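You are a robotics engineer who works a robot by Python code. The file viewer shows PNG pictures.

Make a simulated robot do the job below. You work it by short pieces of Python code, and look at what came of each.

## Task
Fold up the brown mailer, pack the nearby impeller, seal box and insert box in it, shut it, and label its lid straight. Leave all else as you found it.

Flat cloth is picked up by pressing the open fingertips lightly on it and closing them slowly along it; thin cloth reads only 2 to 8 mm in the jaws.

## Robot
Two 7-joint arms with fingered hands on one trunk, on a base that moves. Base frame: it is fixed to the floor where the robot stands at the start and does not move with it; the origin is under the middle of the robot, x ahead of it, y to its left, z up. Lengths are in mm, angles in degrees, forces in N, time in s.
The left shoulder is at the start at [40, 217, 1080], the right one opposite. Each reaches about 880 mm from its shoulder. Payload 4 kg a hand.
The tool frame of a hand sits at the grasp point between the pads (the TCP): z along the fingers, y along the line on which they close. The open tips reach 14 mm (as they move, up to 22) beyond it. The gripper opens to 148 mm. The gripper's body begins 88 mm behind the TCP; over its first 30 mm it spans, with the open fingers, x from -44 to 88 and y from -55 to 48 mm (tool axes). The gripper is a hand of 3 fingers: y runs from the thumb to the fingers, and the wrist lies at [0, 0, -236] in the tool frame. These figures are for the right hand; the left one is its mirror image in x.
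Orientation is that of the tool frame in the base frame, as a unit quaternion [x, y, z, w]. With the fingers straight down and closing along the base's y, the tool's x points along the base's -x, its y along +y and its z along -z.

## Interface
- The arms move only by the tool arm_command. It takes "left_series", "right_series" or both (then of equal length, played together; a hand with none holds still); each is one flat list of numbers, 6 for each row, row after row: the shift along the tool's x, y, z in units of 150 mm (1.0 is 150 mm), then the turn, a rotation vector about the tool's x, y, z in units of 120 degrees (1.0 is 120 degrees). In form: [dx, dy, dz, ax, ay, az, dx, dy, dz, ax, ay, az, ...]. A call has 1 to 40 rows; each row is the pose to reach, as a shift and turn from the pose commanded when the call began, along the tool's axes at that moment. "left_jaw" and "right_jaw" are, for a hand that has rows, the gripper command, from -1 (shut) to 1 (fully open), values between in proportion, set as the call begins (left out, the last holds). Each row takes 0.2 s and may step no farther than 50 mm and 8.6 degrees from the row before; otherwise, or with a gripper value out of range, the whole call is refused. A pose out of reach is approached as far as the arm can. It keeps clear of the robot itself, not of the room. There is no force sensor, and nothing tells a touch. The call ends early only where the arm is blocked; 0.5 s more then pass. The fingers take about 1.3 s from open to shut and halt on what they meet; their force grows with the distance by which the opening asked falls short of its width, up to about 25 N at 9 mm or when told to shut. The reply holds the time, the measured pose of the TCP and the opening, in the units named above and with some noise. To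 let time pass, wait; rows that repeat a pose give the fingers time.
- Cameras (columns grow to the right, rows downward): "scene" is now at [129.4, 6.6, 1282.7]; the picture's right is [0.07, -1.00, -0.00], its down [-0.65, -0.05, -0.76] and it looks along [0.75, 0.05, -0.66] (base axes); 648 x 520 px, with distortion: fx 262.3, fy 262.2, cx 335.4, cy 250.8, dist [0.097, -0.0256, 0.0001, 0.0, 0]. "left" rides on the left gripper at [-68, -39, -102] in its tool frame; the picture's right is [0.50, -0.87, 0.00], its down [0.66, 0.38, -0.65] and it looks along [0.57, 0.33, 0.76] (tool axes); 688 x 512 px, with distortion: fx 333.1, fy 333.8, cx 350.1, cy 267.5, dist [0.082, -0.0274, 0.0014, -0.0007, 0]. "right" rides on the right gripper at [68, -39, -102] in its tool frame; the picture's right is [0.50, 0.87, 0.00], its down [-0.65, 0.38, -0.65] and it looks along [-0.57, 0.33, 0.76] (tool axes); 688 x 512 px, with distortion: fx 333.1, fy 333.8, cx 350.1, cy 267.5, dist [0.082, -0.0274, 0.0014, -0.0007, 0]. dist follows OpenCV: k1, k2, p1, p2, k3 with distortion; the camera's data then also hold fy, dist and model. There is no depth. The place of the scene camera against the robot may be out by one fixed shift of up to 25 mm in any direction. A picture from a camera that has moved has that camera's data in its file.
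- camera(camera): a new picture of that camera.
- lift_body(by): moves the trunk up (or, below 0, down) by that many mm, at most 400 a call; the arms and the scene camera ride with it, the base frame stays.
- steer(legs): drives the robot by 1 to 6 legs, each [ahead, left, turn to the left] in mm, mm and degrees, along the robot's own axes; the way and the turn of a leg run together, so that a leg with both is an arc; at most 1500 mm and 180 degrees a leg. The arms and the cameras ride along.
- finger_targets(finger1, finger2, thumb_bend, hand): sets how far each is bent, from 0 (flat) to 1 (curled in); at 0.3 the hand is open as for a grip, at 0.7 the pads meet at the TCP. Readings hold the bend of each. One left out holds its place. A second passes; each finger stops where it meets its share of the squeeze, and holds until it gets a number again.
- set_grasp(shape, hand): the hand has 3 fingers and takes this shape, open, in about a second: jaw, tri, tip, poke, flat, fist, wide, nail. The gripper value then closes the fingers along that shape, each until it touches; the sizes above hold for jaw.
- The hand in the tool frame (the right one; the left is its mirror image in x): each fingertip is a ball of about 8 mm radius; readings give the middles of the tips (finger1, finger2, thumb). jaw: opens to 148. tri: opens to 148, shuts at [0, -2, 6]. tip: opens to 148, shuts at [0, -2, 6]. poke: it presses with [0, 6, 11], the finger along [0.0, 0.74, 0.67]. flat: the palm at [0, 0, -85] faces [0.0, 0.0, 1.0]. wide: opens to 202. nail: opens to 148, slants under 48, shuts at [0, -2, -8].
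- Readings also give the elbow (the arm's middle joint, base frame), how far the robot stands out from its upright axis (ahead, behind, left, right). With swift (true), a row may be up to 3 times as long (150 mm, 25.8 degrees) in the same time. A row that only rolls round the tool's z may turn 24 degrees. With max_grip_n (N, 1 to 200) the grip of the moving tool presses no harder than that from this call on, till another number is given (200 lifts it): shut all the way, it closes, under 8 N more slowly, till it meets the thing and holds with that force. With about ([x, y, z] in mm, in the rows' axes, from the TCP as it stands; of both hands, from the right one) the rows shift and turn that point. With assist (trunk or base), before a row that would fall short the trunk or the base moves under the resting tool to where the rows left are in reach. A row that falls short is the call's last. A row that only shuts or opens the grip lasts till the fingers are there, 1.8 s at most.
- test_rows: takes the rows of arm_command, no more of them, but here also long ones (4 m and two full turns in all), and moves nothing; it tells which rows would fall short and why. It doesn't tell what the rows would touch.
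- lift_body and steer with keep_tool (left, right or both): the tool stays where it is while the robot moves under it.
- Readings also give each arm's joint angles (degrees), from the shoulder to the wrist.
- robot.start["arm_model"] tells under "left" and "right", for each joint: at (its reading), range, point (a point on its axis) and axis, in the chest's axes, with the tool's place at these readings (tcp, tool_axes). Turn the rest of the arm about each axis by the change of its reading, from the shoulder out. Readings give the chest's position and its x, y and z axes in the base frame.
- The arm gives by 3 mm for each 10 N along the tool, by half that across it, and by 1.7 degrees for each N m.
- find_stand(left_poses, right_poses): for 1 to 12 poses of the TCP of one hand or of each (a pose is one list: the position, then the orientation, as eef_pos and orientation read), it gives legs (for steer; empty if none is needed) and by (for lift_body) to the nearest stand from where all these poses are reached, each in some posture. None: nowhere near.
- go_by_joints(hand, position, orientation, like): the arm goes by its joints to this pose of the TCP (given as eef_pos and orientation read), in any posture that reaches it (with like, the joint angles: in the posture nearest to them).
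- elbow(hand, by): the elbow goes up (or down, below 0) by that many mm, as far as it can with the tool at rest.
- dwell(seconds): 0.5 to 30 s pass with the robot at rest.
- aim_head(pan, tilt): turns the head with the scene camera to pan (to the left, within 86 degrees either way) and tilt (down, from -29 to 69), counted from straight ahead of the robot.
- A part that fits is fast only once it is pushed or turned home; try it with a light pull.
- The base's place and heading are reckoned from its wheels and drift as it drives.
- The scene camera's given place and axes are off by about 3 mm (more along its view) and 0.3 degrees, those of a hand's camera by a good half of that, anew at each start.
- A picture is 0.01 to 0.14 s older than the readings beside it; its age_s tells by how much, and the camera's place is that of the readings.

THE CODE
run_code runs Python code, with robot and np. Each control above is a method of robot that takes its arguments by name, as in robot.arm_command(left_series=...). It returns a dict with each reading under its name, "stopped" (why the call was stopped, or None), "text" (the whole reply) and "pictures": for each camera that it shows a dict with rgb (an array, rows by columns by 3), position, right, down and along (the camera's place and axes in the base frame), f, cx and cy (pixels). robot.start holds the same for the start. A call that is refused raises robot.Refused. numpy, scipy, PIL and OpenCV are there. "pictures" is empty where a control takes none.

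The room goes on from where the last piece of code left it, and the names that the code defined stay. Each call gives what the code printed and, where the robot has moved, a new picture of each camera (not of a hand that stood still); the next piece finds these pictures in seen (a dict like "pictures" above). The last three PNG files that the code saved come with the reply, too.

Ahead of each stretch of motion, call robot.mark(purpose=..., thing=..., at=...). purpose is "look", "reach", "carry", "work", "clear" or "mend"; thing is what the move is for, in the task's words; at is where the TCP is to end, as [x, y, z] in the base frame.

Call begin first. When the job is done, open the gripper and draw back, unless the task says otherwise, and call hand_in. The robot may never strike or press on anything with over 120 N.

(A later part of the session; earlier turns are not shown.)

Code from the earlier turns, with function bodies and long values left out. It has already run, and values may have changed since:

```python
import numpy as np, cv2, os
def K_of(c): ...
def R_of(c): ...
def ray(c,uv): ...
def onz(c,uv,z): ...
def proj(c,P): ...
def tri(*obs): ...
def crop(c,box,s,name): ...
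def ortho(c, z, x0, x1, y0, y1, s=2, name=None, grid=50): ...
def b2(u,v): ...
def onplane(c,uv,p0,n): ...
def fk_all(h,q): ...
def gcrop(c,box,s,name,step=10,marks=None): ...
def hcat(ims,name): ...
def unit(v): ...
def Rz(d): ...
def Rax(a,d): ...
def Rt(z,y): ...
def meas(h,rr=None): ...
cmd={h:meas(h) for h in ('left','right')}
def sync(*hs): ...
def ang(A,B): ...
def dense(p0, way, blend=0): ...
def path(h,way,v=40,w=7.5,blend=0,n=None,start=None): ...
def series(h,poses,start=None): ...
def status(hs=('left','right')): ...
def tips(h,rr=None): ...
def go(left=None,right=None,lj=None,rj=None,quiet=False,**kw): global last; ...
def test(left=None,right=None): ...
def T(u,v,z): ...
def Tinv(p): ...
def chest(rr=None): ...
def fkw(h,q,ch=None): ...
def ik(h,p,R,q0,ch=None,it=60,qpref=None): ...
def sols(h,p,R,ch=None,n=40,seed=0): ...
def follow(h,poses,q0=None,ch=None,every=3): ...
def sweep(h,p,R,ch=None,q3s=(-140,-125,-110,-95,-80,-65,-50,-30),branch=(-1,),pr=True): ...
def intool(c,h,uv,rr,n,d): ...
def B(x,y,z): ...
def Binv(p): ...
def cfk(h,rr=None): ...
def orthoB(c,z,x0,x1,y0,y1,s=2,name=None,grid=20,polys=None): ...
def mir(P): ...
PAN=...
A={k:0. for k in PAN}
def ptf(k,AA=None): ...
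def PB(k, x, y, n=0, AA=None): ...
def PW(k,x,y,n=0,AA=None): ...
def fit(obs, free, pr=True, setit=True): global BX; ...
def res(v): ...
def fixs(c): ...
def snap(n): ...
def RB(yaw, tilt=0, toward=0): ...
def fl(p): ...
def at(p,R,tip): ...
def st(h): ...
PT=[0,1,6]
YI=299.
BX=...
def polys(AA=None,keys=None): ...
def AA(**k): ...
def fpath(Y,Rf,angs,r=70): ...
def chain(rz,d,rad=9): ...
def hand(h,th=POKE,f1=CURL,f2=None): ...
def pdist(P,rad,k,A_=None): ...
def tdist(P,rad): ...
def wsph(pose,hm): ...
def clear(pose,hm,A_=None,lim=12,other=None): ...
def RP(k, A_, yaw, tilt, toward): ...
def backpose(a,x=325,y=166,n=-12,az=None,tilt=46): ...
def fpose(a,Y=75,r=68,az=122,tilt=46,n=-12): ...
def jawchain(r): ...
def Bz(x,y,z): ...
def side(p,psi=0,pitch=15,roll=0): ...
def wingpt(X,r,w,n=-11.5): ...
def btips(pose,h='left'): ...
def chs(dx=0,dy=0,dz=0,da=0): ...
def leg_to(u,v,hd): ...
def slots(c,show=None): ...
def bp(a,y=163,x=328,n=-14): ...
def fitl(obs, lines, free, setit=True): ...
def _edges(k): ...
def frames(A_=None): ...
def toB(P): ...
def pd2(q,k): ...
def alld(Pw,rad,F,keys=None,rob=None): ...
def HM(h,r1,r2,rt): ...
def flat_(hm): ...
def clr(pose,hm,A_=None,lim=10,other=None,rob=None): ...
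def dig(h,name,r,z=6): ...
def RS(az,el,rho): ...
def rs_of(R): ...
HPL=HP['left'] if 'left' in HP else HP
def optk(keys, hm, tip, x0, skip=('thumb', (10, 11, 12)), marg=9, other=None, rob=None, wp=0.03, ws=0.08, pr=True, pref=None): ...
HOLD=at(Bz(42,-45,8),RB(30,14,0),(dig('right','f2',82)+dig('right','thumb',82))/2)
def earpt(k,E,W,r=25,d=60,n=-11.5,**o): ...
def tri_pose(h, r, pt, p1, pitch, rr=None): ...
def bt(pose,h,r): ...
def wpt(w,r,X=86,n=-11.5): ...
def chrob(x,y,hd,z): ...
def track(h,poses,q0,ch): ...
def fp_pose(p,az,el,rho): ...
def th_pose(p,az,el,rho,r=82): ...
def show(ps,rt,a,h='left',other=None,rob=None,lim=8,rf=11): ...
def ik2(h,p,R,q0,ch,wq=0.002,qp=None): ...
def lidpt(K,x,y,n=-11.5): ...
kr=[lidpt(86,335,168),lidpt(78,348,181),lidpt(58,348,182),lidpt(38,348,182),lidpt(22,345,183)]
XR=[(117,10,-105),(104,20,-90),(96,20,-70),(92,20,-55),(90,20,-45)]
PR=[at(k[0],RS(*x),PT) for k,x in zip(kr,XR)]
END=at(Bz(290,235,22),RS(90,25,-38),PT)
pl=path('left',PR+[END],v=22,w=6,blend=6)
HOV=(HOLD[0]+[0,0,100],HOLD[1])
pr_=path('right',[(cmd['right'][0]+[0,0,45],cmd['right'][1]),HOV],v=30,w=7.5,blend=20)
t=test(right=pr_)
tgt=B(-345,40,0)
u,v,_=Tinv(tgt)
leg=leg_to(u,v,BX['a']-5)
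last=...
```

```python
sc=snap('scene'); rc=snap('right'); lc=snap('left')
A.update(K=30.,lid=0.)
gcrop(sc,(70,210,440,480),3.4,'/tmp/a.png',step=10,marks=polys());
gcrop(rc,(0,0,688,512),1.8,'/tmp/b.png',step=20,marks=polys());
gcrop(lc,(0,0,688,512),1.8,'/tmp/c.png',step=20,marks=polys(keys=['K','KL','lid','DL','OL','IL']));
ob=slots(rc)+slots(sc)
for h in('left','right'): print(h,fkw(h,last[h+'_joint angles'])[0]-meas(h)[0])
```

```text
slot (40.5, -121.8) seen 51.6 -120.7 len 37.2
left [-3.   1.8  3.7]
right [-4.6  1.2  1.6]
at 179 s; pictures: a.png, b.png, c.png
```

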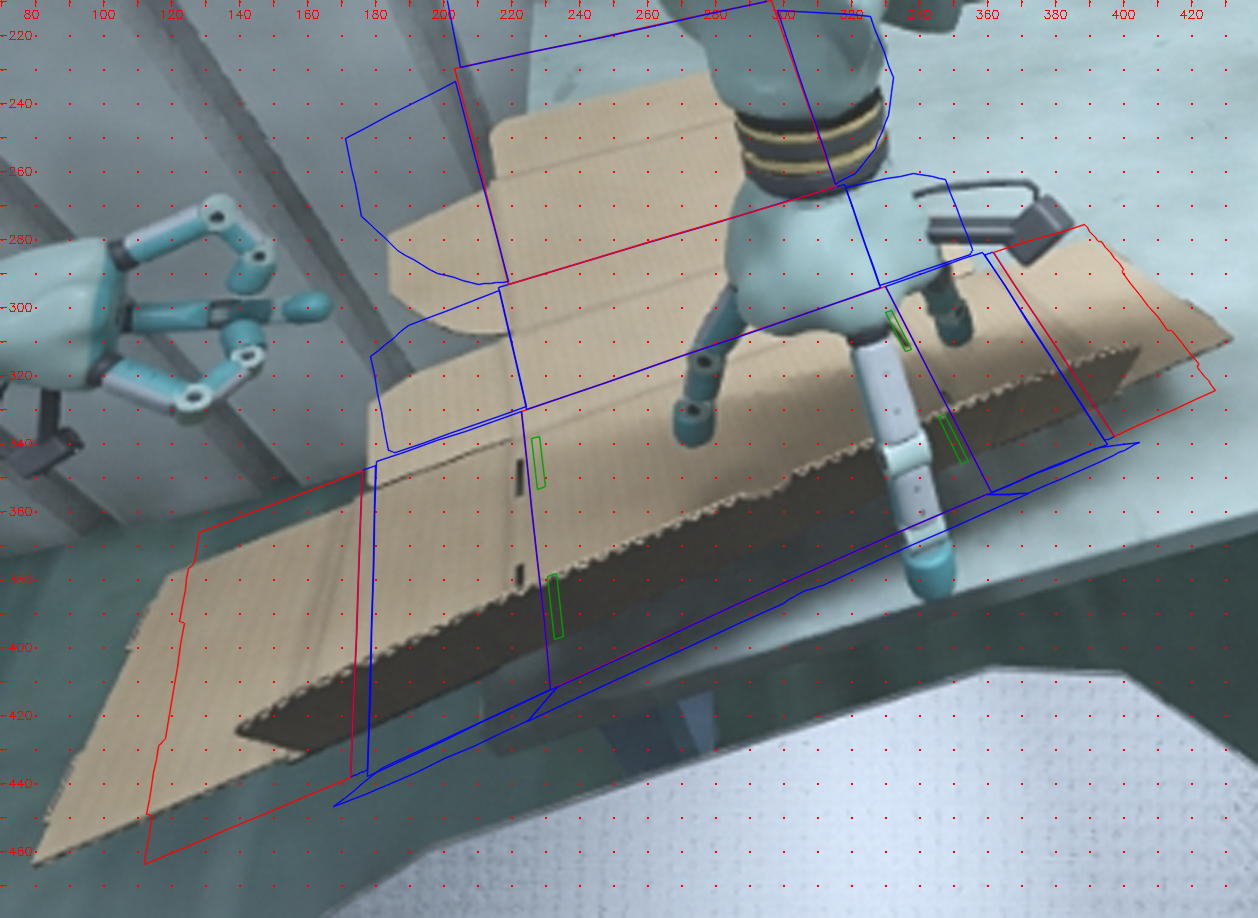

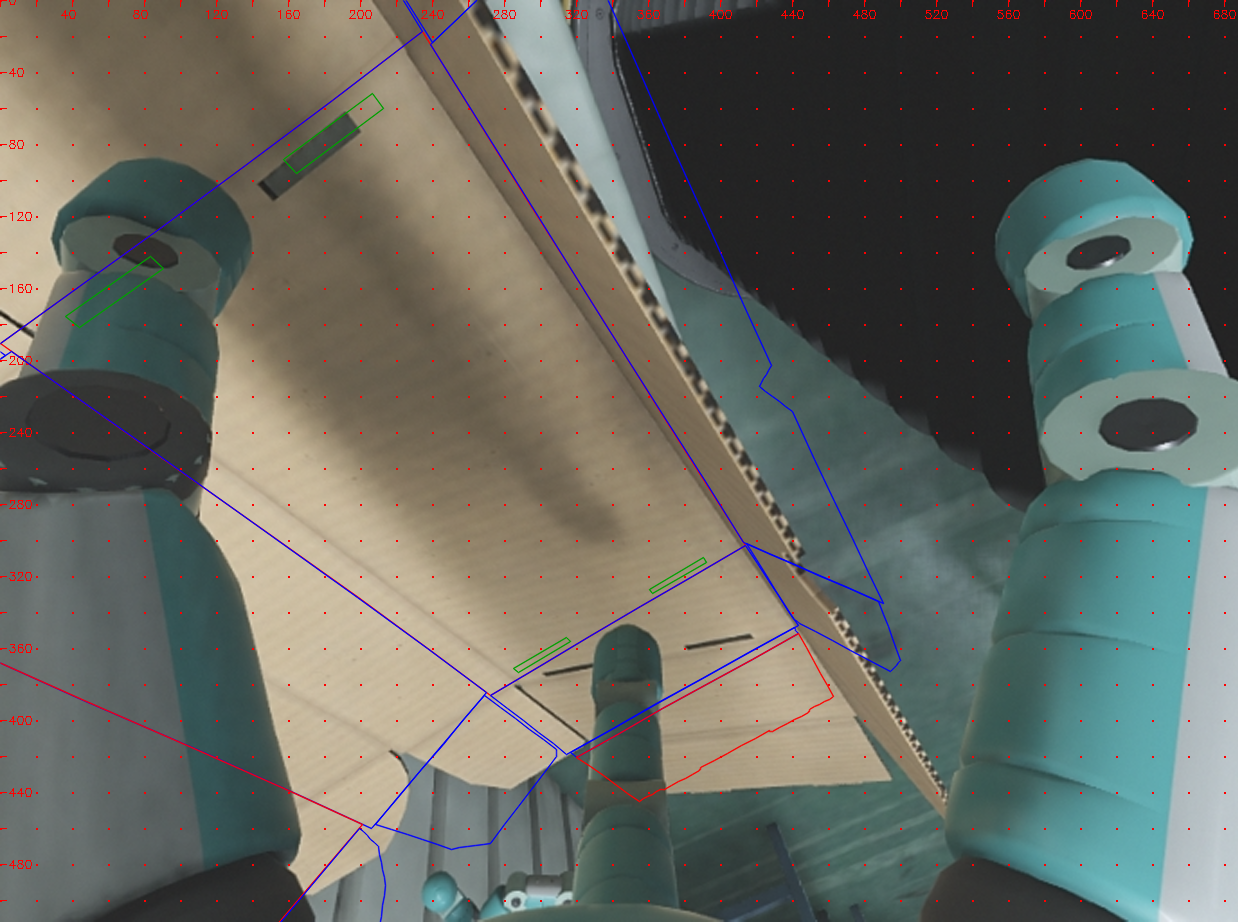

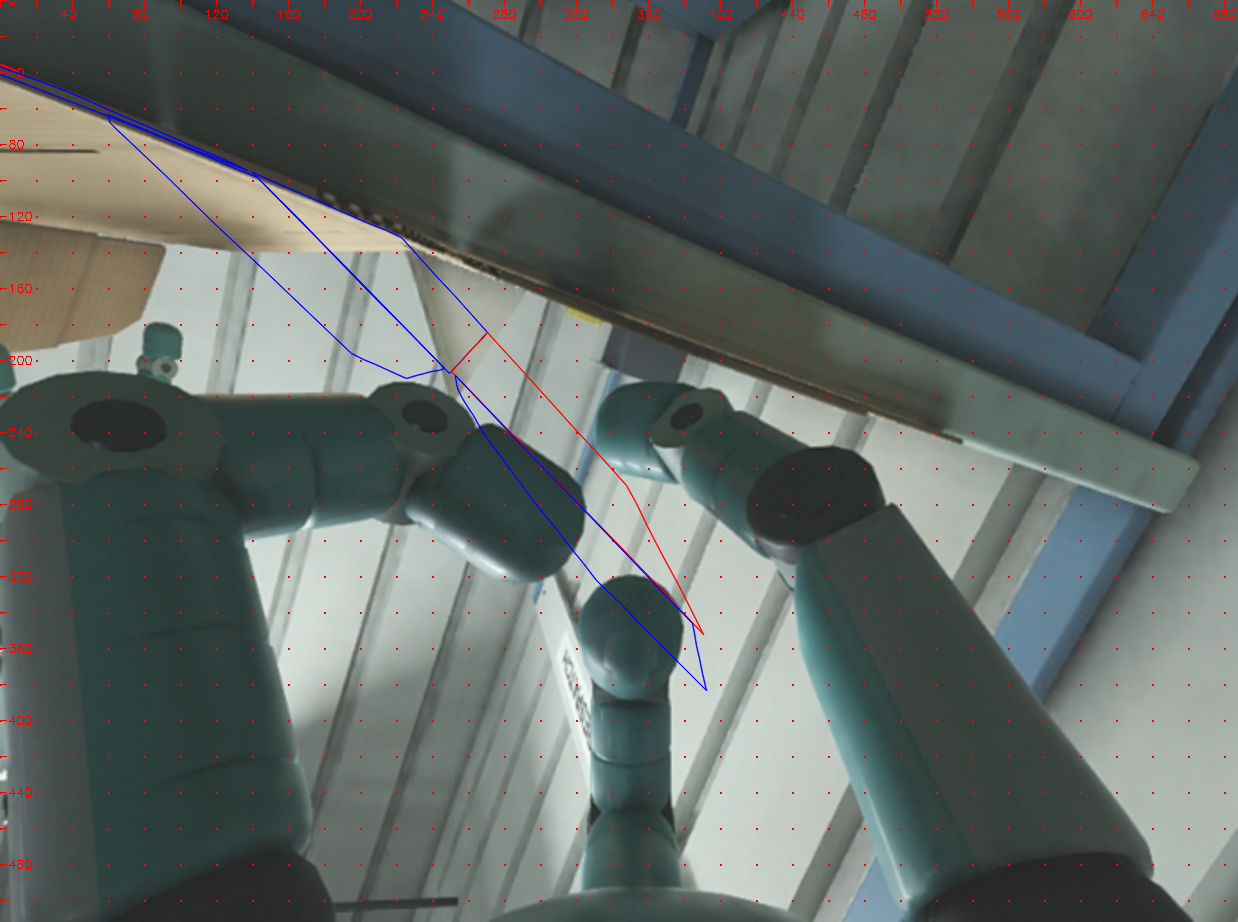

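```python
A['tilt']=20.
def tiltM(A_):
    Q=Rax([0,1,0],A_.get('tilt',0)); h_=np.array([171.5,0,-3.]); return Q,h_-Q@h_
def ptf(k,AA=None):
    AA=AA or A; par,hp,ax,_=PAN[k]
    if par is None: return tiltM(AA)
    Rp,tp=ptf(par,AA); Q=Rax([ax[0],ax[1],0],AA[k]); hp=np.array([hp[0],hp[1],0.])
    return Rp@Q,Rp@(hp-Q@hp)+tp
def frames(A_=None):
    A_=A_ or A; F={}
    for k in PAN:
        par,hp,ax,_=PAN[k]
        if par is None: F[k]=tiltM(A_); continue
        Rp,tp=F[par]; Q=Rax([ax[0],ax[1],0],A_[k]); h_=np.array([hp[0],hp[1],0.]); F[k]=(Rp@Q,Rp@(h_-Q@h_)+tp)
    return F
A['K']=20.
print(PB('base',0,0))
obs=[(rc,(172,86),'base',40.5,-122),(rc,(399,356),'base',40.5,122),(rc,(287,381),'base',172.5,126),(rc,(494,431),'IL',5,YI),
 (sc,(79,464),'IL',5,YI),(sc,(118.5,378.5),'IL',166.5,YI),(sc,(432,309),'IR',5,-YI),(sc,(222.5,350),'base',131,122),(sc,(183.5,279),'DL',388,193),(sc,(220,338.5),'base',172.5,126),(sc,(404.5,312),'FR',-64,-203.6),(sc,(138.5,425),'FL',-64,203.6),(sc,(219,307.5),'K',256,120)]
fitl(obs,[],['x','y','a','tilt','K','F','OL','OR'])
gcrop(sc,(70,210,440,480),3.4,'/tmp/a.png',step=10,marks=polys(keys=[k for k in PAN if k!='base']));
gcrop(rc,(0,0,688,512),1.8,'/tmp/b.png',step=20,marks=polys(keys=[k for k in PAN if k!='base']));
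print(clr(meas('right'),HM('right',82,82,82),lim=40)); st('right')
```

```text
[ 11.4   0.  861.5]
o [442.4 398.2   0. ] T [   9.8 -149.8] a 2.8 {'tilt': 22, 'K': 22, 'F': 55, 'OL': -1, 'OR': -1} res [4.2 2.4 1.  4.  2.4 4.3 2.4 1.8 0.1 1.5 2.2 2.4 0.9] []
f19-F 40
   box tips [[-60.2, -50.8, 144.0], [59.8, 19.3, 114.5], [59.0, -122.7, 114.4]] tool [[70.7, 41.5, 6.1], [-71.3, 41.1, 5.9], [-0.2, -81.9, 5.9]]
at 179 s; pictures: a.png, b.png
```

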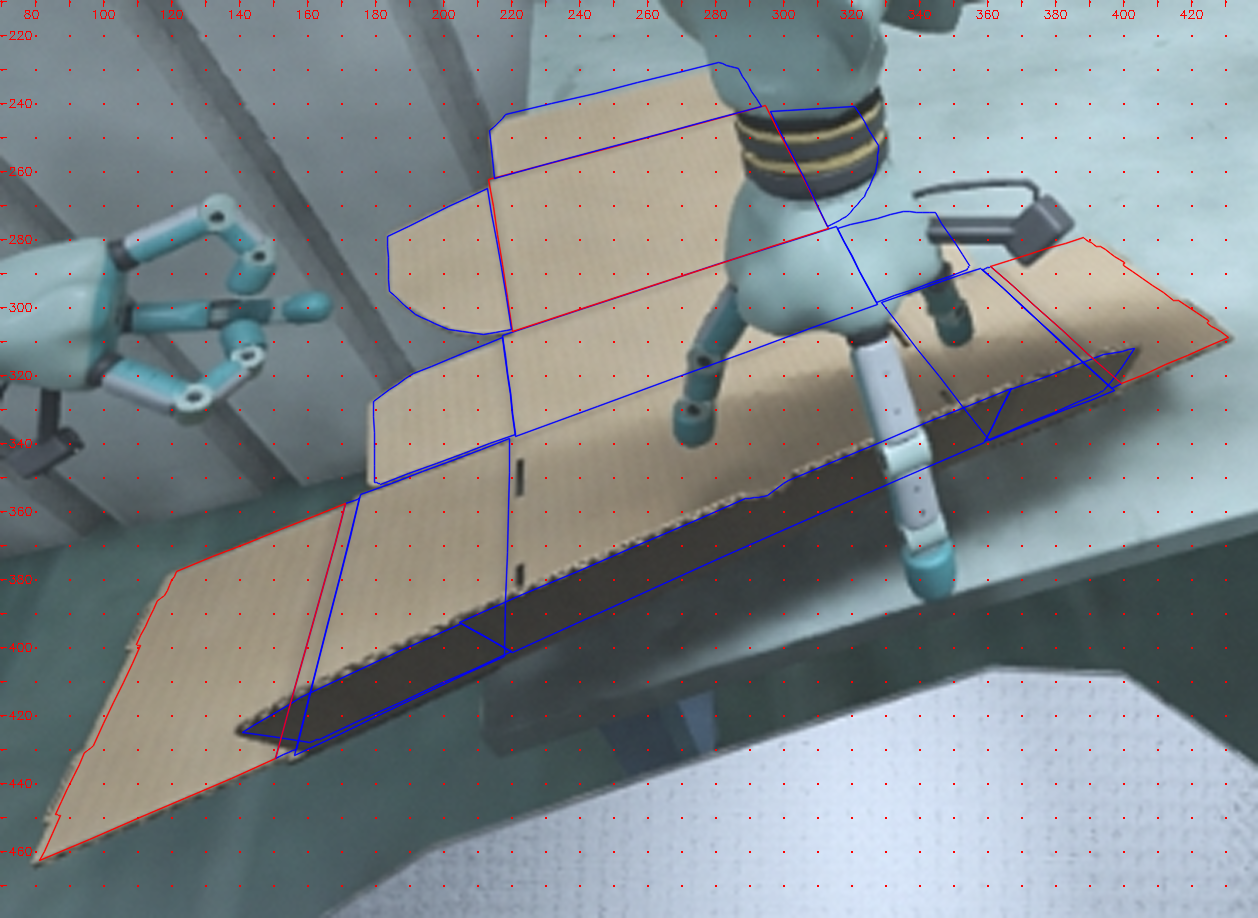

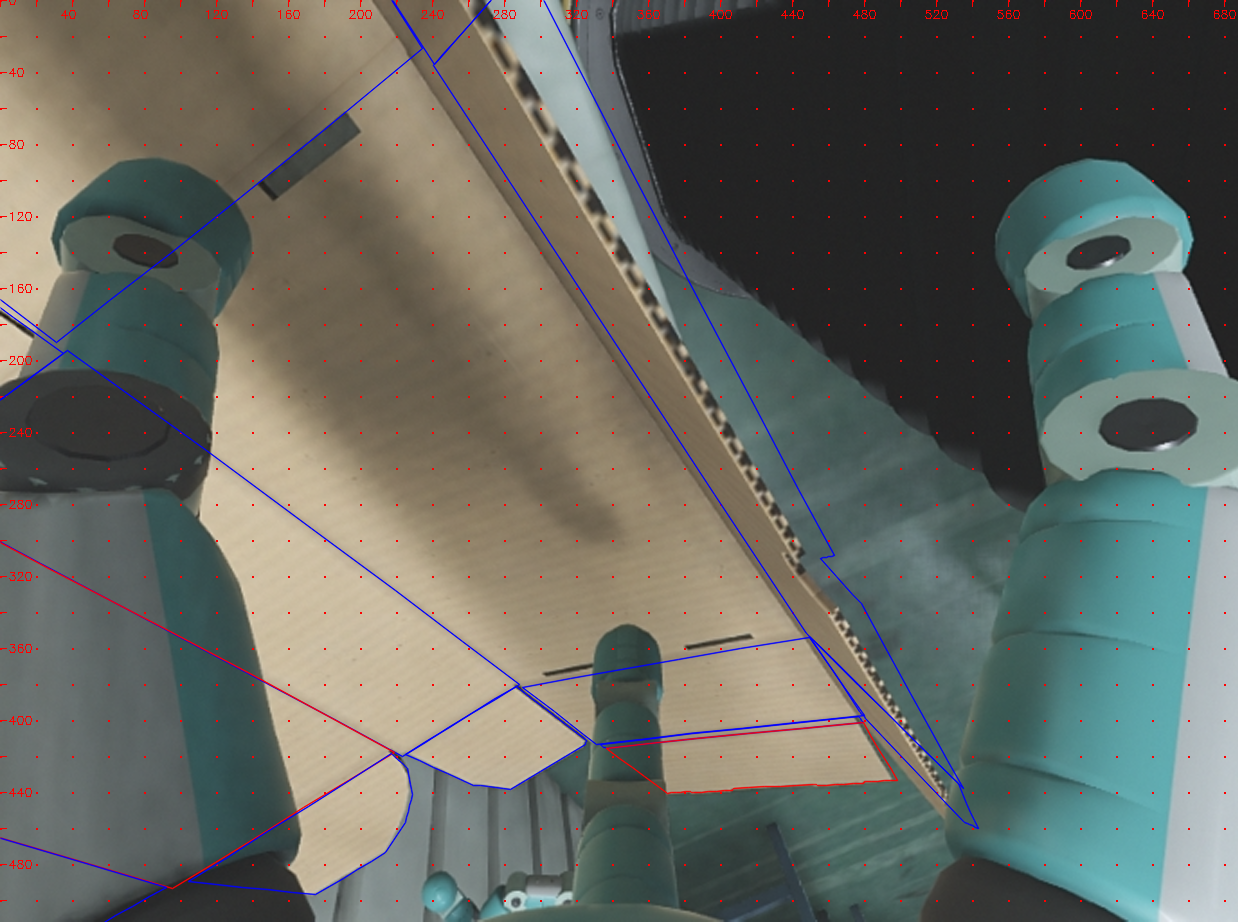

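```python
A.update(F=59.,OL=0.,OR=0.,K=22.,tilt=22.)
MID=(dig('right','f2',82)+dig('right','thumb',82))/2; HO_R=HM('right',82,82,82)
def holdp(t,n=8,tl=14,X=42,Y=-43): return at(PW('base',X,Y,n,AA(tilt=t)),RB(30,tl,0),MID)
for t,n,tl in[(22,30,16),(22,8,18),(16,8,18),(10,8,16),(5,8,15),(0,8,14)]:
    print(t,btips(holdp(t,n,tl),'right'),clr(holdp(t,n,tl),HO_R,AA(tilt=t),lim=12))
way=[holdp(22,8,17),holdp(11,8,16),holdp(0,8,14)]
pr_=path('right',way,v=20,w=4,blend=5)
for i,p in enumerate(pr_[:4]): print(i,clr(p,HO_R,lim=14))
t=test(right=pr_)
tb=[(np.array([T(0,v,800) for v in np.linspace(-800,0,20)]+[T(u,0,800) for u in np.linspace(0,680,20)]),(255,255,0))]
gcrop(sc,(150,190,560,470),3,'/tmp/a.png',step=0,marks=tb);
```

```text
22 [[-54.0, -43.0, 110.0], [64.0, 28.0, 76.0], [64.0, -114.0, 76.0]] 
22 [[-61.0, -43.0, 94.0], [56.0, 28.0, 56.0], [56.0, -114.0, 56.0]] thumb12-base 0, thumb12-OR 8, f12-F 3, f212-base -0
16 [[-67.0, -43.0, 81.0], [50.0, 28.0, 43.0], [50.0, -114.0, 43.0]] thumb12-base -0, thumb12-OR 8, f13-F 4, f212-base 0
10 [[-72.0, -43.0, 64.0], [46.0, 28.0, 30.0], [46.0, -114.0, 30.0]] thumb12-base -0, thumb12-OR 8, f14-F 6, f212-base 0
5 [[-75.0, -43.0, 51.0], [43.0, 28.0, 19.0], [43.0, -114.0, 19.0]] thumb12-base -0, thumb12-OR 8, f15-F 6, f212-base 0
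0 [[-77.0, -43.0, 38.0], [42.0, 28.0, 8.0], [42.0, -114.0, 8.0]] thumb12-base -0, thumb12-OR 8, thumb12-table 3, f16-F 5, f212-base 0, f212-table 3
0 
1 
2 thumb12-base 3, thumb12-OR 9, f12-F 6, f212-base 3
3 thumb11-base -9, thumb11-OR 6, f11-F -4, f211-base -9, palm0-F 7, cam0-F 12
every row is in reach
right fingertips at the last pose, as now bent (base frame): [[367.0, 351.0, 839.0], [483.0, 428.0, 810.0], [489.0, 286.0, 810.0]]
at 179 s; pictures: scene, a.png
```

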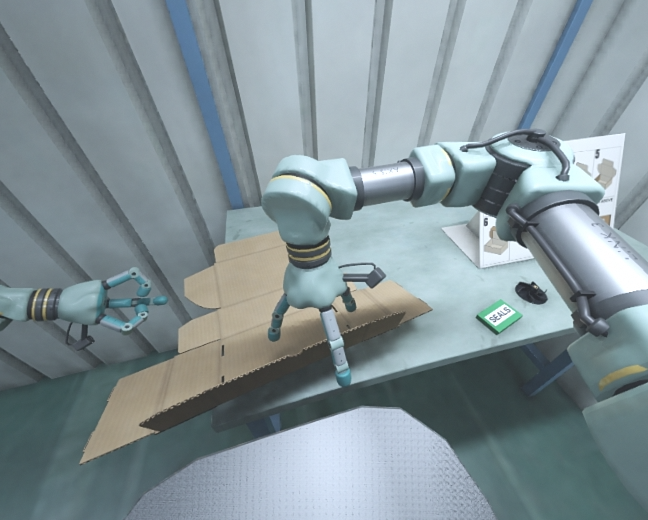

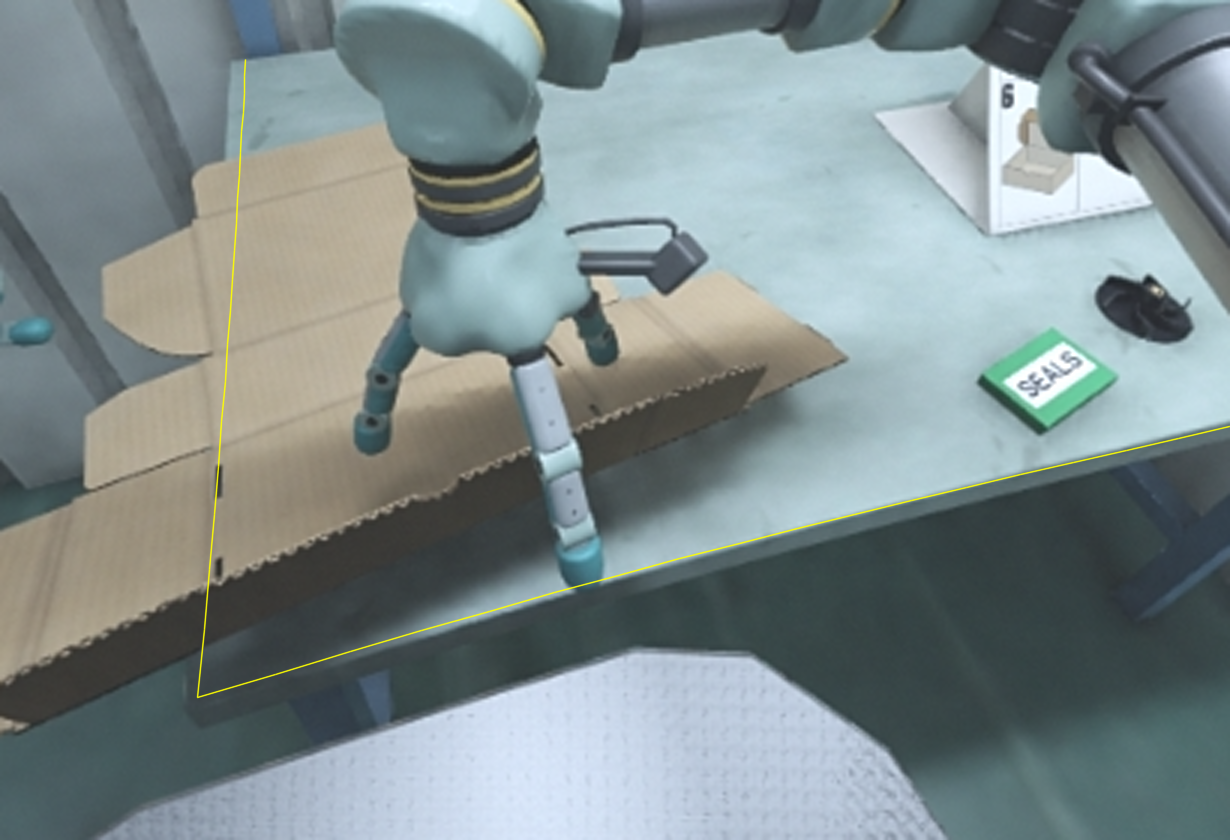

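```python
way=[holdp(22,8,17,40,-42),holdp(11,8,16,40,-42),holdp(0,8,14,40,-42)]
PRESS=holdp(0,0,14,40,-42)
pr_=path('right',way,v=18,w=4,blend=5)+[holdp(0,4,14,40,-42),PRESS]
robot.mark(purpose='reach',thing='base of the brown mailer',at=[float(x) for x in PRESS[0]])
go(right=pr_); st('right')
A['tilt']=0.
print(fkw('right',last['right_joint angles'])[0]-meas('right')[0])
sc=snap('scene'); rc=snap('right'); lc=snap('left')
ob=slots(rc)+slots(sc)
gcrop(sc,(70,190,440,480),3.4,'/tmp/a.png',step=10,marks=polys());
gcrop(rc,(0,0,688,512),1.8,'/tmp/b.png',step=20,marks=polys());
gcrop(lc,(0,0,688,512),1.8,'/tmp/c.png',step=20,marks=polys(keys=['K','KL','lid','DL','OL','IL']));
```

```text
right pos [445.  356.5 825.5] err [-1.2  0.2  6.8] rot err 1.5 w 148.2 q [  82.3   22.5  -97.5  117.3 -120.5  102.1  114.1] elb [ 459.3   83.7 1089.5]
    tips [[363.7, 353.8, 837.3], [480.3, 428.6, 811.1], [486.7, 287.1, 810.7]] bend [0.3, 0.3, 0.3]
clock 181.5 stopped None chest [119.0, 452.5, 1140.6]
   box tips [[-80.8, -40.5, 34.3], [39.3, 28.5, 8.1], [38.8, -113.1, 7.7]] tool [[70.7, 41.5, 6.1], [-70.3, 40.9, 5.8], [-0.1, -82.1, 6.0]]
[-2.6  0.8  1.4]
slot (40.5, 121.8) seen 43.6 122.2 len 34.8
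slot (40.5, 121.8) seen 38.4 122.4 len 37.8
slot (131, 121.8) seen 128.5 122.3 len 38.0
at 182 s; pictures: scene, right, a.png, b.png, c.png
```

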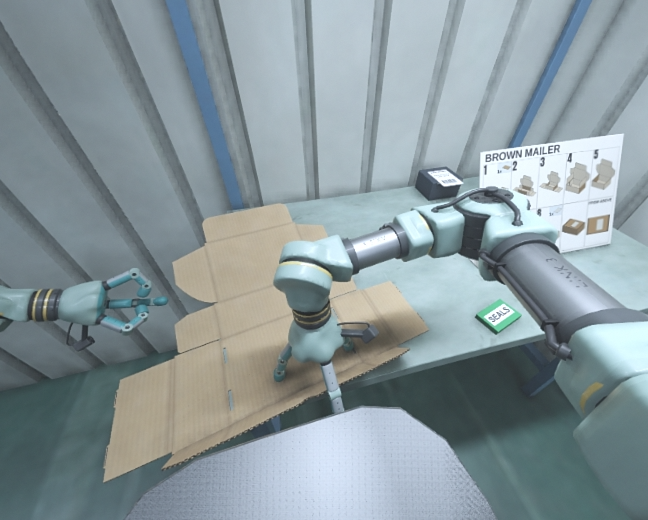

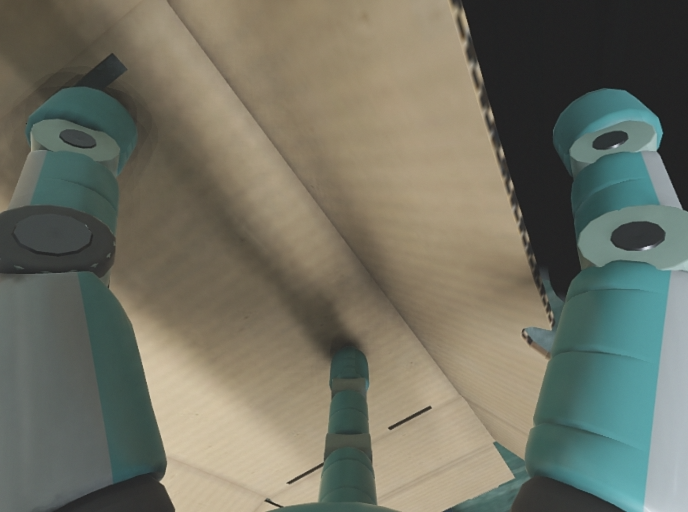

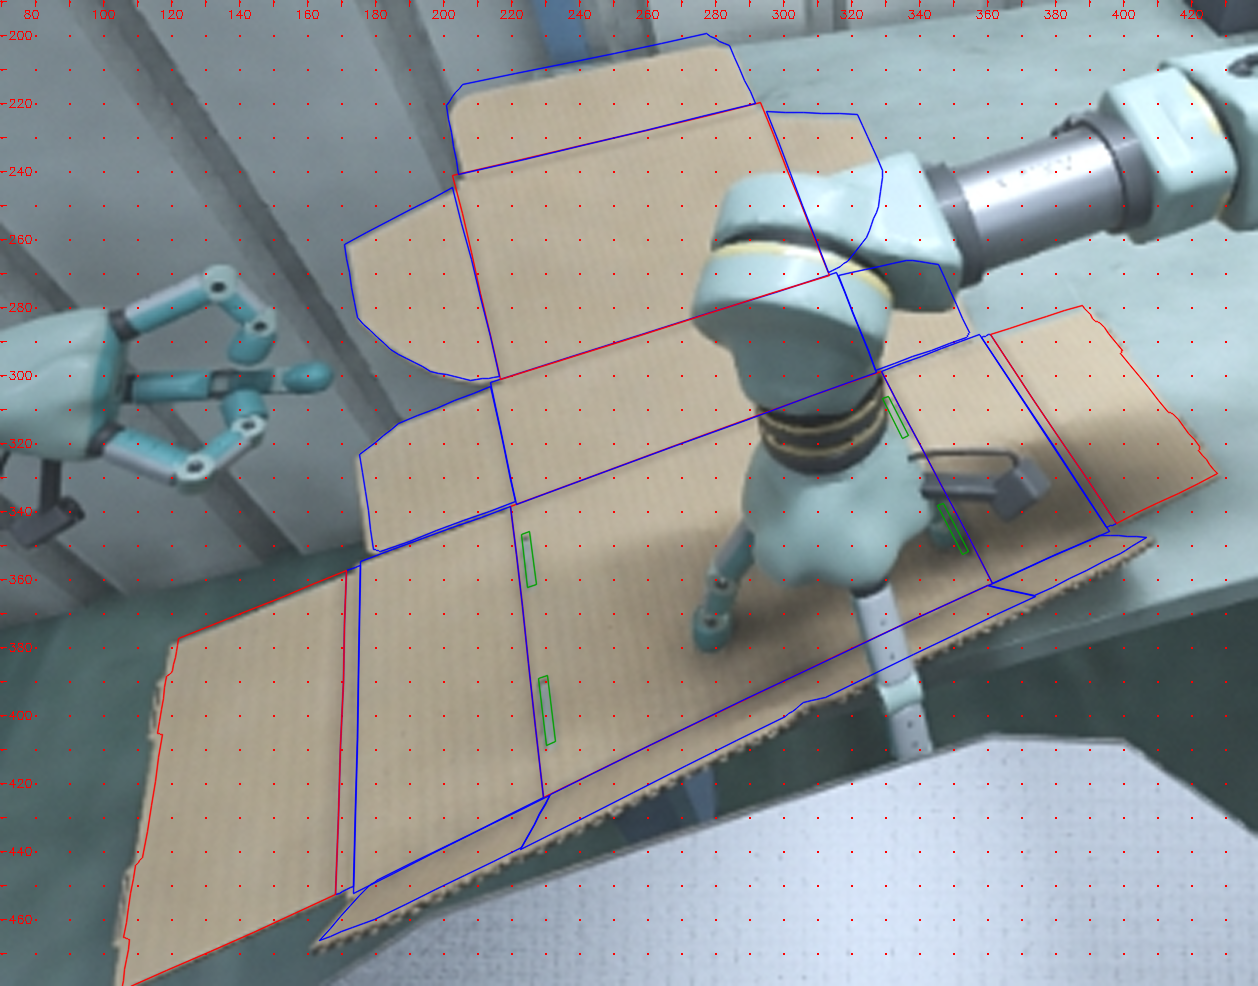

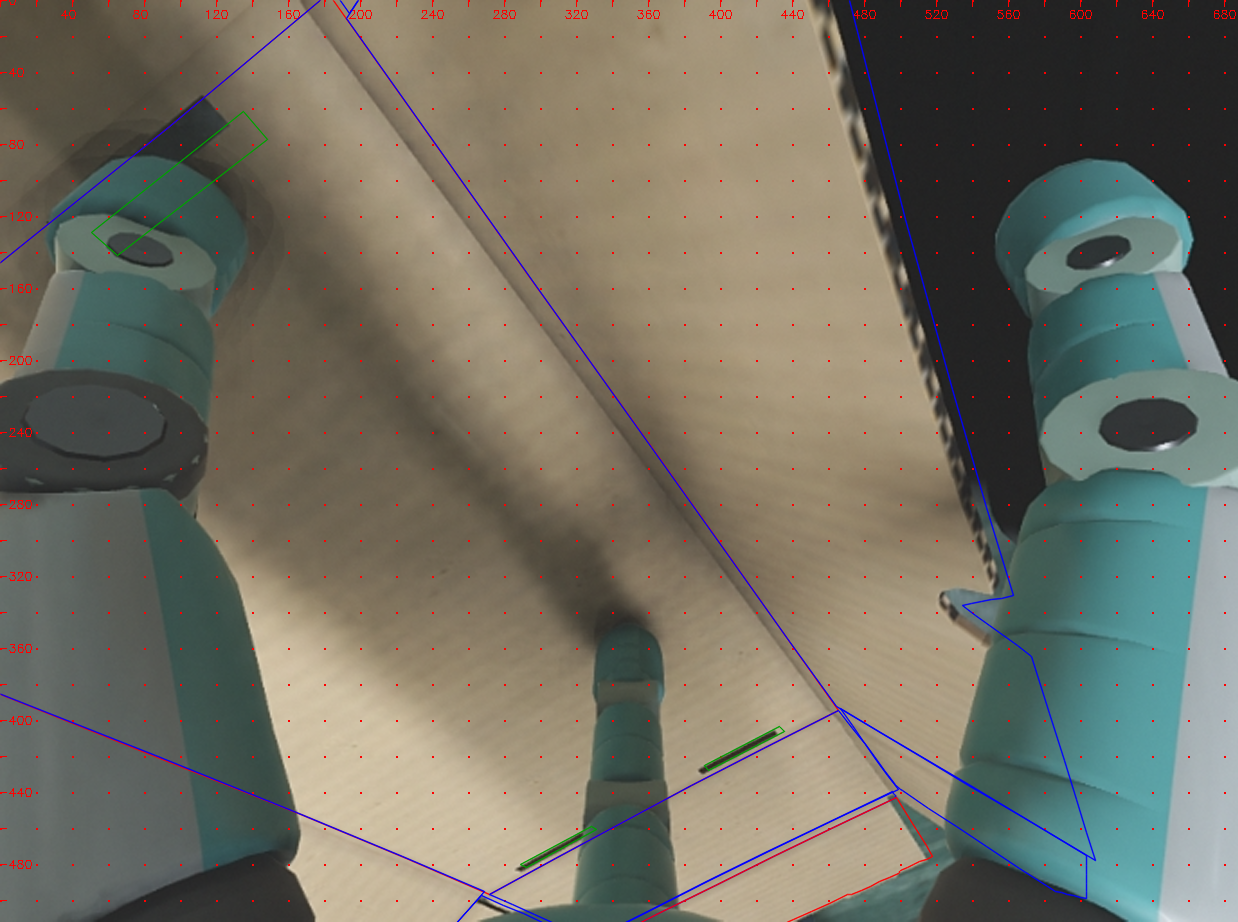

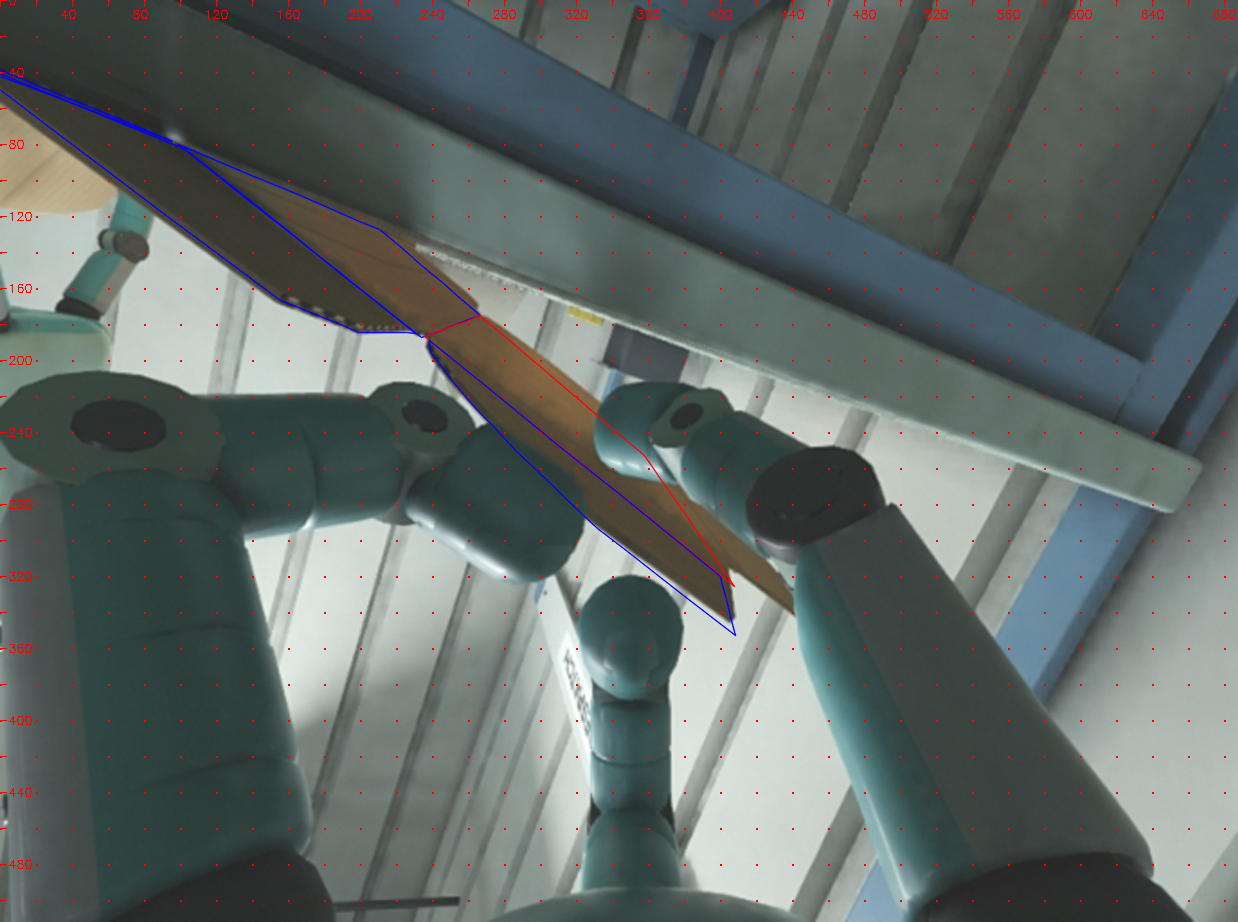

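```python
obs=ob+[(rc,(119,61),'base',23,-121.9),(sc,(427.5,329),'IR',5,-YI),(sc,(388,279),'IR',166.5,-YI),(sc,(171,261.5),'DL',388,193.3),(lc,(408,344),'DL',388,193.3),(sc,(409.5,349.5),'FR',-64,-203.6)]
fitl(obs,[(rc,(457,20),'F',(-83,-100),(-83,100)),(rc,(530,260),'F',(-83,-100),(-83,100))],['x','y','a','K','F'])
OTH=(meas('right'),HO_R); K0=A['K']; F0=A['F']
kk=[earpt('KL',E,K0+(6 if 5<E<70 else 0),d=d_,r=27,n=n_) for E,d_,n_ in ((0,64,-19),(0,64,-11.5),(25,63,-11.5),(50,62,-11.5),(78,62,-11.5),(106,62,-11.5))]
XK,PK=optk(kk,HPL,PT,[(80,25,-25)]*6,other=OTH,wp=0.06,marg=10)
```

```text
o [442.8 396.6   0. ] T [  10.3 -151.3] a 2.9 {'K': 21, 'F': 58} res [2.8 2.9 2.9 3.9 1.6 0.2 1.2 2.8 5. ] [-2.9 -2.8]
[204. 189.  -8.] [ 58.  41. -53.] f212-KL 5
[201. 189.  -1.] [ 85.  29. -25.] thumb11-KL 0
[188. 187.  27.] [ 90.  14. -42.] thumb12-KL 1
[177. 173.  48.] [ 89.  24. -43.] thumb12-KL 0
[176. 149.  64.] [ 85.  24. -35.] thumb12-KL 1
[174. 119.  68.] [ 83.  25. -31.] thumb12-KL 0
at 182 s; pictures: none, as the robot has not moved
```

```python
def chk(rows,hm,Af,lim=5,other=None,every=1):
    for i,p in enumerate(rows):
        s=clr(p,hm,Af(i) if callable(Af) else Af,lim=lim,other=other)
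        if s and i%every==0: print(' ',i,s)
ent=[at(PW('KL',171.5+36,124.7+100,-17,AA(KL=0)),RS(80,22,-25),PT),at(PW('KL',171.5+29,124.7+65,-16,AA(KL=0)),RS(80,22,-25),PT)]
kk=[earpt('KL',E,K0+(6 if 5<E<70 else 0),d=d_,r=28) for E,d_ in ((12,64),(30,63),(52,62),(80,62),(107,62))]
XK=[(82,19,-30),(86,16,-35),(87,20,-35),(86,23,-32),(84,24,-28)]
PK=[at(k[0],RS(*x),PT) for k,x in zip(kk,XK)]
r1=path('left',ent,v=25,w=6,blend=10); chk(r1,HPL,A,lim=7)
for k,p in zip(kk,PK): print(np.round(toB(k[0])),clr(p,HPL,k[1],lim=7,other=OTH))
r2=path('left',PK,v=12,w=6,start=r1[-1])
print(len(r1),len(r2)); t=test(left=r1+r2)
```

```text
4 f18-IL 4
  5 thumb12-KL 5, f18-OL 7, f18-RL 2, f18-IL 1, f29-KL 1
[195. 190.  15.] thumb12-KL 0, f29-KL 3
[187. 185.  32.] thumb12-KL 0, f28-KL 6, cam0-IL 3
[177. 172.  50.] thumb12-KL 0, cam1-IL 3
[176. 147.  65.] thumb12-KL 0
[175. 118.  69.] thumb12-KL 1
6 11
every row is in reach
left fingertips at the last pose, as now bent (base frame): [[594.0, 559.0, 887.0], [623.0, 551.0, 901.0], [611.0, 523.0, 870.0]]
at 182 s; pictures: scene
```

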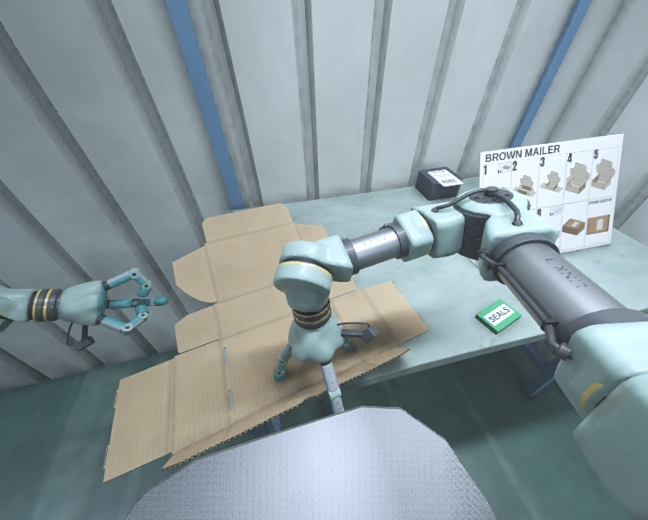

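```python
def minclr(pose,hm,F,skip=('thumb',(10,11,12)),other=None):
    n,P,rad=flat_(hm); idx=np.concatenate([np.arange(len(v)) for v in hm.values()]); m=~((n==skip[0])&np.isin(idx,skip[1]))
    W=P[m]@pose[1].T+pose[0]; D_=alld(W,rad[m],F); return min((v.min()-(12 if k=='trunk' else 0)) for k,v in D_.items())
kk=[earpt('KL',0,K0,d=67,r=32,n=-16)]+[earpt('KL',E,K0+(6 if 5<E<70 else 0),d=d_,r=30) for E,d_ in ((12,67),(30,66),(52,65),(80,64),(107,64))]
Fs=[frames(k[1]) for k in kk]; out=[]
for az in (45,55,65,75):
    for el in (-5,5,15,25,35):
        for rho in (-60,-30,0,30):
            R=RS(az,el,rho); out.append(([round(minclr(at(k[0],R,PT),HPL,F)) for k,F in zip(kk,Fs)],(az,el,rho)))
for o in sorted(out,key=lambda o:-min(o[0][:3]))[:14]: print(o)
```

```text
([14, 12, 14, 0, -2, -9], (45, -5, 30))
([13, 11, 14, 11, 7, -3], (55, -5, 30))
([12, 11, 10, 2, -2, -9], (45, 5, 30))
([10, 10, 11, 3, 2, 3], (55, -5, 0))
([12, 10, 13, 11, 6, -1], (55, 5, 30))
([13, 10, 13, 15, 14, 5], (65, -5, 30))
([11, 9, 12, 15, 14, 7], (65, 5, 30))
([10, 8, 12, 12, 5, -1], (55, 15, 30))
([8, 8, 11, 14, 14, 11], (75, 5, 30))
([11, 12, 7, -10, -4, 0], (65, -5, 0))
([9, 7, 11, 14, 13, 8], (65, 15, 30))
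([10, 7, 7, 11, 13, 9], (75, -5, 30))
([9, 8, 6, 4, 1, -5], (45, -5, 0))
([6, 6, 7, 8, 7, 5], (55, 25, -60))
at 182 s; pictures: none, as the robot has not moved
```

```python
ent=[at(PW('KL',171.5+52,124.7+98,-17,AA(KL=0)),RS(65,2,24),PT),at(kk[0][0],RS(65,0,30),PT)]
XK=[(65,0,30),(66,2,30),(70,5,30),(76,8,30),(82,10,30)]
PK=[at(k[0],RS(*x),PT) for k,x in zip(kk[1:],XK)]
r1=path('left',ent,v=18,w=8,blend=8); chk(r1,HPL,A,lim=8)
for k,p in zip(kk[1:],PK): print(np.round(toB(k[0])),clr(p,HPL,k[1],lim=8,other=OTH))
r2=path('left',PK,v=12,w=6,start=r1[-1])
print(len(r1),len(r2)); follow('left',r1+r2,every=5); t=test(left=r1+r2)
```

```text
9 thumb12-KL 6
  10 thumb12-KL 5
[197. 193.  16.] thumb12-KL 0
[188. 188.  34.] thumb12-KL 0
[178. 174.  53.] thumb12-KL 0
[177. 147.  68.] thumb12-KL 1
[176. 117.  71.] thumb12-KL 1
11 11
0 [732.3 644.1 826.1] q [ 59.  36. -56.  34. -83. 105.  14.] e 0 0 elb [471. 829. 995.] wr [739. 859. 922.]
2 [713.7 642.1 820.8] q [ 64.  29. -66.  14. -86. 125.   5.] e 2 0 elb [ 497.  782. 1005.] wr [746. 860. 904.]
3 [704.4 641.1 818.1] q [ 63.  29. -68.  14. -86. 129.   8.] e 7 1 elb [ 495.  782. 1000.] wr [743. 858. 895.]
4 [695.1 640.1 815.5] q [ 65.  29. -98.  14. -58. 129.  10.] e 7 3 elb [494. 782. 999.] wr [738. 859. 886.]
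5 [685.8 639.1 812.8] q [ 64.  28. -98.  14. -56. 129.  15.] e 13 5 elb [492. 777. 990.] wr [734. 849. 870.]
6 [676.5 638.1 810.2] q [ 62.  28. -98.  14. -54. 129.  21.] e 15 8 elb [488. 777. 981.] wr [727. 850. 856.]
7 [667.2 637.1 807.6] q [ 61.  28. -98.  14. -52. 129.  26.] e 18 11 elb [484. 778. 973.] wr [719. 850. 841.]
8 [657.4 632.5 804.6] q [ 59.  28. -98.  14. -50. 129.  31.] e 21 14 elb [479. 778. 965.] wr [710. 851. 827.]
9 [649.5 618.4 801.7] q [ 56.  28. -83.  14. -62. 129.  36.] e 24 14 elb [474. 779. 958.] wr [704. 852. 817.]
10 [641.7 604.3 798.8] q [ 56.  24. -83.  14. -62. 129.  39.] e 37 10 elb [479. 751. 950.] wr [711. 803. 804.]
11 [636.2 604.5 809.2] q [ 56.  24. -83.  14. -62. 129.  39.] e 45 10 elb [480. 750. 953.] wr [714. 801. 808.]
12 [630.8 604.3 819.6] q [  60.   27. -100.   16.  -61.  149.   23.] e 2 0 elb [482. 768. 965.] wr [716. 823. 822.]
15 [616.6 590.6 848.3] q [ 61.  43. -91.  54. -42. 107.  57.] e 0 0 elb [ 454.  862. 1002.] wr [692. 813. 864.]
20 [612.9 540.2 872.8] q [ 62.  52. -88.  81. -30.  68.  81.] e 0 0 elb [ 427.  907. 1024.] wr [643. 771. 911.]
21 [612.7 528.5 874.2] q [ 62.  52. -88.  85. -29.  61.  84.] e 0 0 elb [ 425.  909. 1025.] wr [633. 760. 915.]
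left hand would fall short: row 4, 5, 6, 7, 8, 9, 10, 11, 12 (row 4: the arm is stretched; short by 4.0 mm and 4.0 degrees; another posture of the arm reaches the last pose; with assist the robot looks for a place from which the rows are in reach)
left fingertips at the last pose, as now bent (base frame): [[605.0, 558.0, 896.0], [634.0, 559.0, 880.0], [611.0, 522.0, 873.0]]
at 182 s; pictures: scene
```

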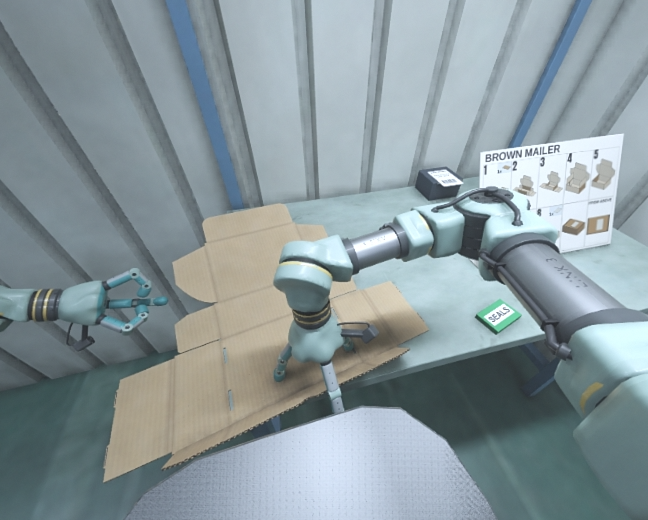

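```python
def shoulder(h,ch=None): return fkw(h,last[h+'_joint angles'],ch)[2][1]
def wdist(h,pose,ch=None): return np.linalg.norm(pose[0]-236*pose[1][:,2]-shoulder(h,ch))
print(shoulder('left'),wdist('left',meas('left')),[round(wdist('left',p)) for p in r1])
for r_ in (32,42):
  kk=[earpt('KL',0,K0,d=67,r=r_,n=-15.5)]+[earpt('KL',E,K0+(7 if 5<E<70 else 0),d=d_,r=rr_) for E,d_,rr_ in ((12,67,r_),(30,66,r_-3),(52,65,32),(80,64,30),(107,64,30))]
  Fs=[frames(k[1]) for k in kk]; out=[]
  for az in (70,75,80,85,90):
    for el in (0,8,16,24,32):
        for rho in (-45,-15,0,15,30,45,60):
            R=RS(az,el,rho); wd=wdist('left',at(kk[0][0],R,PT))
            if wd<682: out.append(([round(minclr(at(k[0],R,PT),HPL,F)) for k,F in zip(kk,Fs)],(az,el,rho),round(wd)))
  print(r_)
  for o in sorted(out,key=lambda o:-min(o[0][:4]))[:8]: print(o)
```

```text
[ 178.   664.5 1141.1] 623.4423809057208 [633, 641, 649, 656, 664, 670, 676, 681, 682, 676, 669]
32
([12, 11, 9, 15, 14, 9], (70, 0, 15), 654)
([11, 9, 12, 14, 14, 10], (70, 0, 30), 654)
([11, 9, 13, 15, 14, 11], (70, 8, 15), 636)
([9, 9, 12, 15, 14, 11], (75, 8, 15), 621)
([9, 8, 11, 14, 15, 11], (70, 8, 30), 636)
([8, 9, 8, 14, 14, 10], (75, 0, 30), 639)
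([9, 7, 10, 14, 14, 8], (70, 0, 45), 654)
([7, 8, 12, 14, 13, 12], (70, 16, 15), 617)
42
([12, 11, 13, 15, 14, 9], (70, 0, 15), 660)
([12, 11, 12, 14, 14, 10], (70, 8, 0), 643)
([12, 10, 10, 13, 14, 10], (75, 8, 0), 627)
([11, 9, 12, 14, 14, 10], (70, 0, 30), 660)
([11, 9, 13, 15, 14, 11], (70, 8, 15), 642)
([9, 9, 12, 10, 12, 11], (70, 16, 0), 624)
([9, 9, 12, 15, 14, 11], (75, 8, 15), 627)
([9, 9, 12, 12, 14, 11], (75, 16, 0), 609)
at 182 s; pictures: none, as the robot has not moved
```

```python
kk=[earpt('KL',0,K0,d=67,r=40,n=-15.5)]+[earpt('KL',E,K0+(7 if 5<E<70 else 0),d=d_,r=rr_) for E,d_,rr_ in ((12,67,39),(30,66,36),(52,65,32),(80,64,30),(107,64,30))]
ent=[at(PW('KL',171.5+58,124.7+96,-17,AA(KL=0)),RS(78,14,2),PT),at(kk[0][0],RS(74,10,8),PT)]
XK=[(74,9,10),(75,9,12),(77,10,15),(80,11,18),(84,12,20)]
PK=[at(k[0],RS(*x),PT) for k,x in zip(kk[1:],XK)]
r1=path('left',ent,v=18,w=8,blend=8); chk(r1,HPL,A,lim=8)
for k,p in zip(kk[1:],PK): print(np.round(toB(k[0])),clr(p,HPL,k[1],lim=8,other=OTH))
r2=path('left',PK,v=12,w=6,start=r1[-1])
t=test(left=r1+r2)
if 'every row' in t['text']:
    robot.mark(purpose='work',thing='back left ear of the brown mailer',at=[float(x) for x in PK[-1][0]])
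    go(left=r1+r2); st('left'); status(['right'])
```

```text
5 thumb12-KL 6
  6 thumb12-KL 4
[205. 193.  21.] thumb12-KL 0
[192. 188.  37.] thumb12-KL 1
[179. 174.  54.] thumb12-KL 1
[177. 147.  68.] thumb12-KL 1
[176. 117.  71.] thumb12-KL 1
every row is in reach
left fingertips at the last pose, as now bent (base frame): [[601.0, 558.0, 895.0], [633.0, 558.0, 884.0], [611.0, 522.0, 872.0]]
left pos [611.  527.5 874.8] err [-1.7 -1.   0.5] rot err 0.4 w 0.0 q [ 36.6  47.7 -45.2  90.6 -66.2  68.6  98.7] elb [380.3 894.5 942.9]
    tips [[601.3, 557.2, 895.7], [631.7, 557.4, 885.4], [611.4, 521.5, 874.0]] bend [0.78, 0.78, 0.91]
clock 185.7 stopped None chest [118.6, 451.7, 1138.0]
   box tips [[166.5, 152.3, 92.7], [196.9, 151.0, 82.4], [174.7, 116.2, 71.0]] tool [[-15.3, 9.7, -32.9], [16.8, 10.1, -32.4], [0.5, 0.7, 6.0]]
right pos [444.9 356.1 825. ] err [-1.3 -0.2  6.3] rot err 1.6 w 146.7 q [  82.8   22.3  -97.7  117.3 -120.4  102.5  113.9] elb [ 463.7   82.1 1090.3]
    tips [[363.6, 353.0, 836.7], [480.0, 429.1, 811.0], [486.8, 286.7, 810.6]] bend [0.3, 0.3, 0.3]
clock 185.7 stopped None chest [118.6, 451.7, 1138.0]
at 186 s; pictures: scene, left
```

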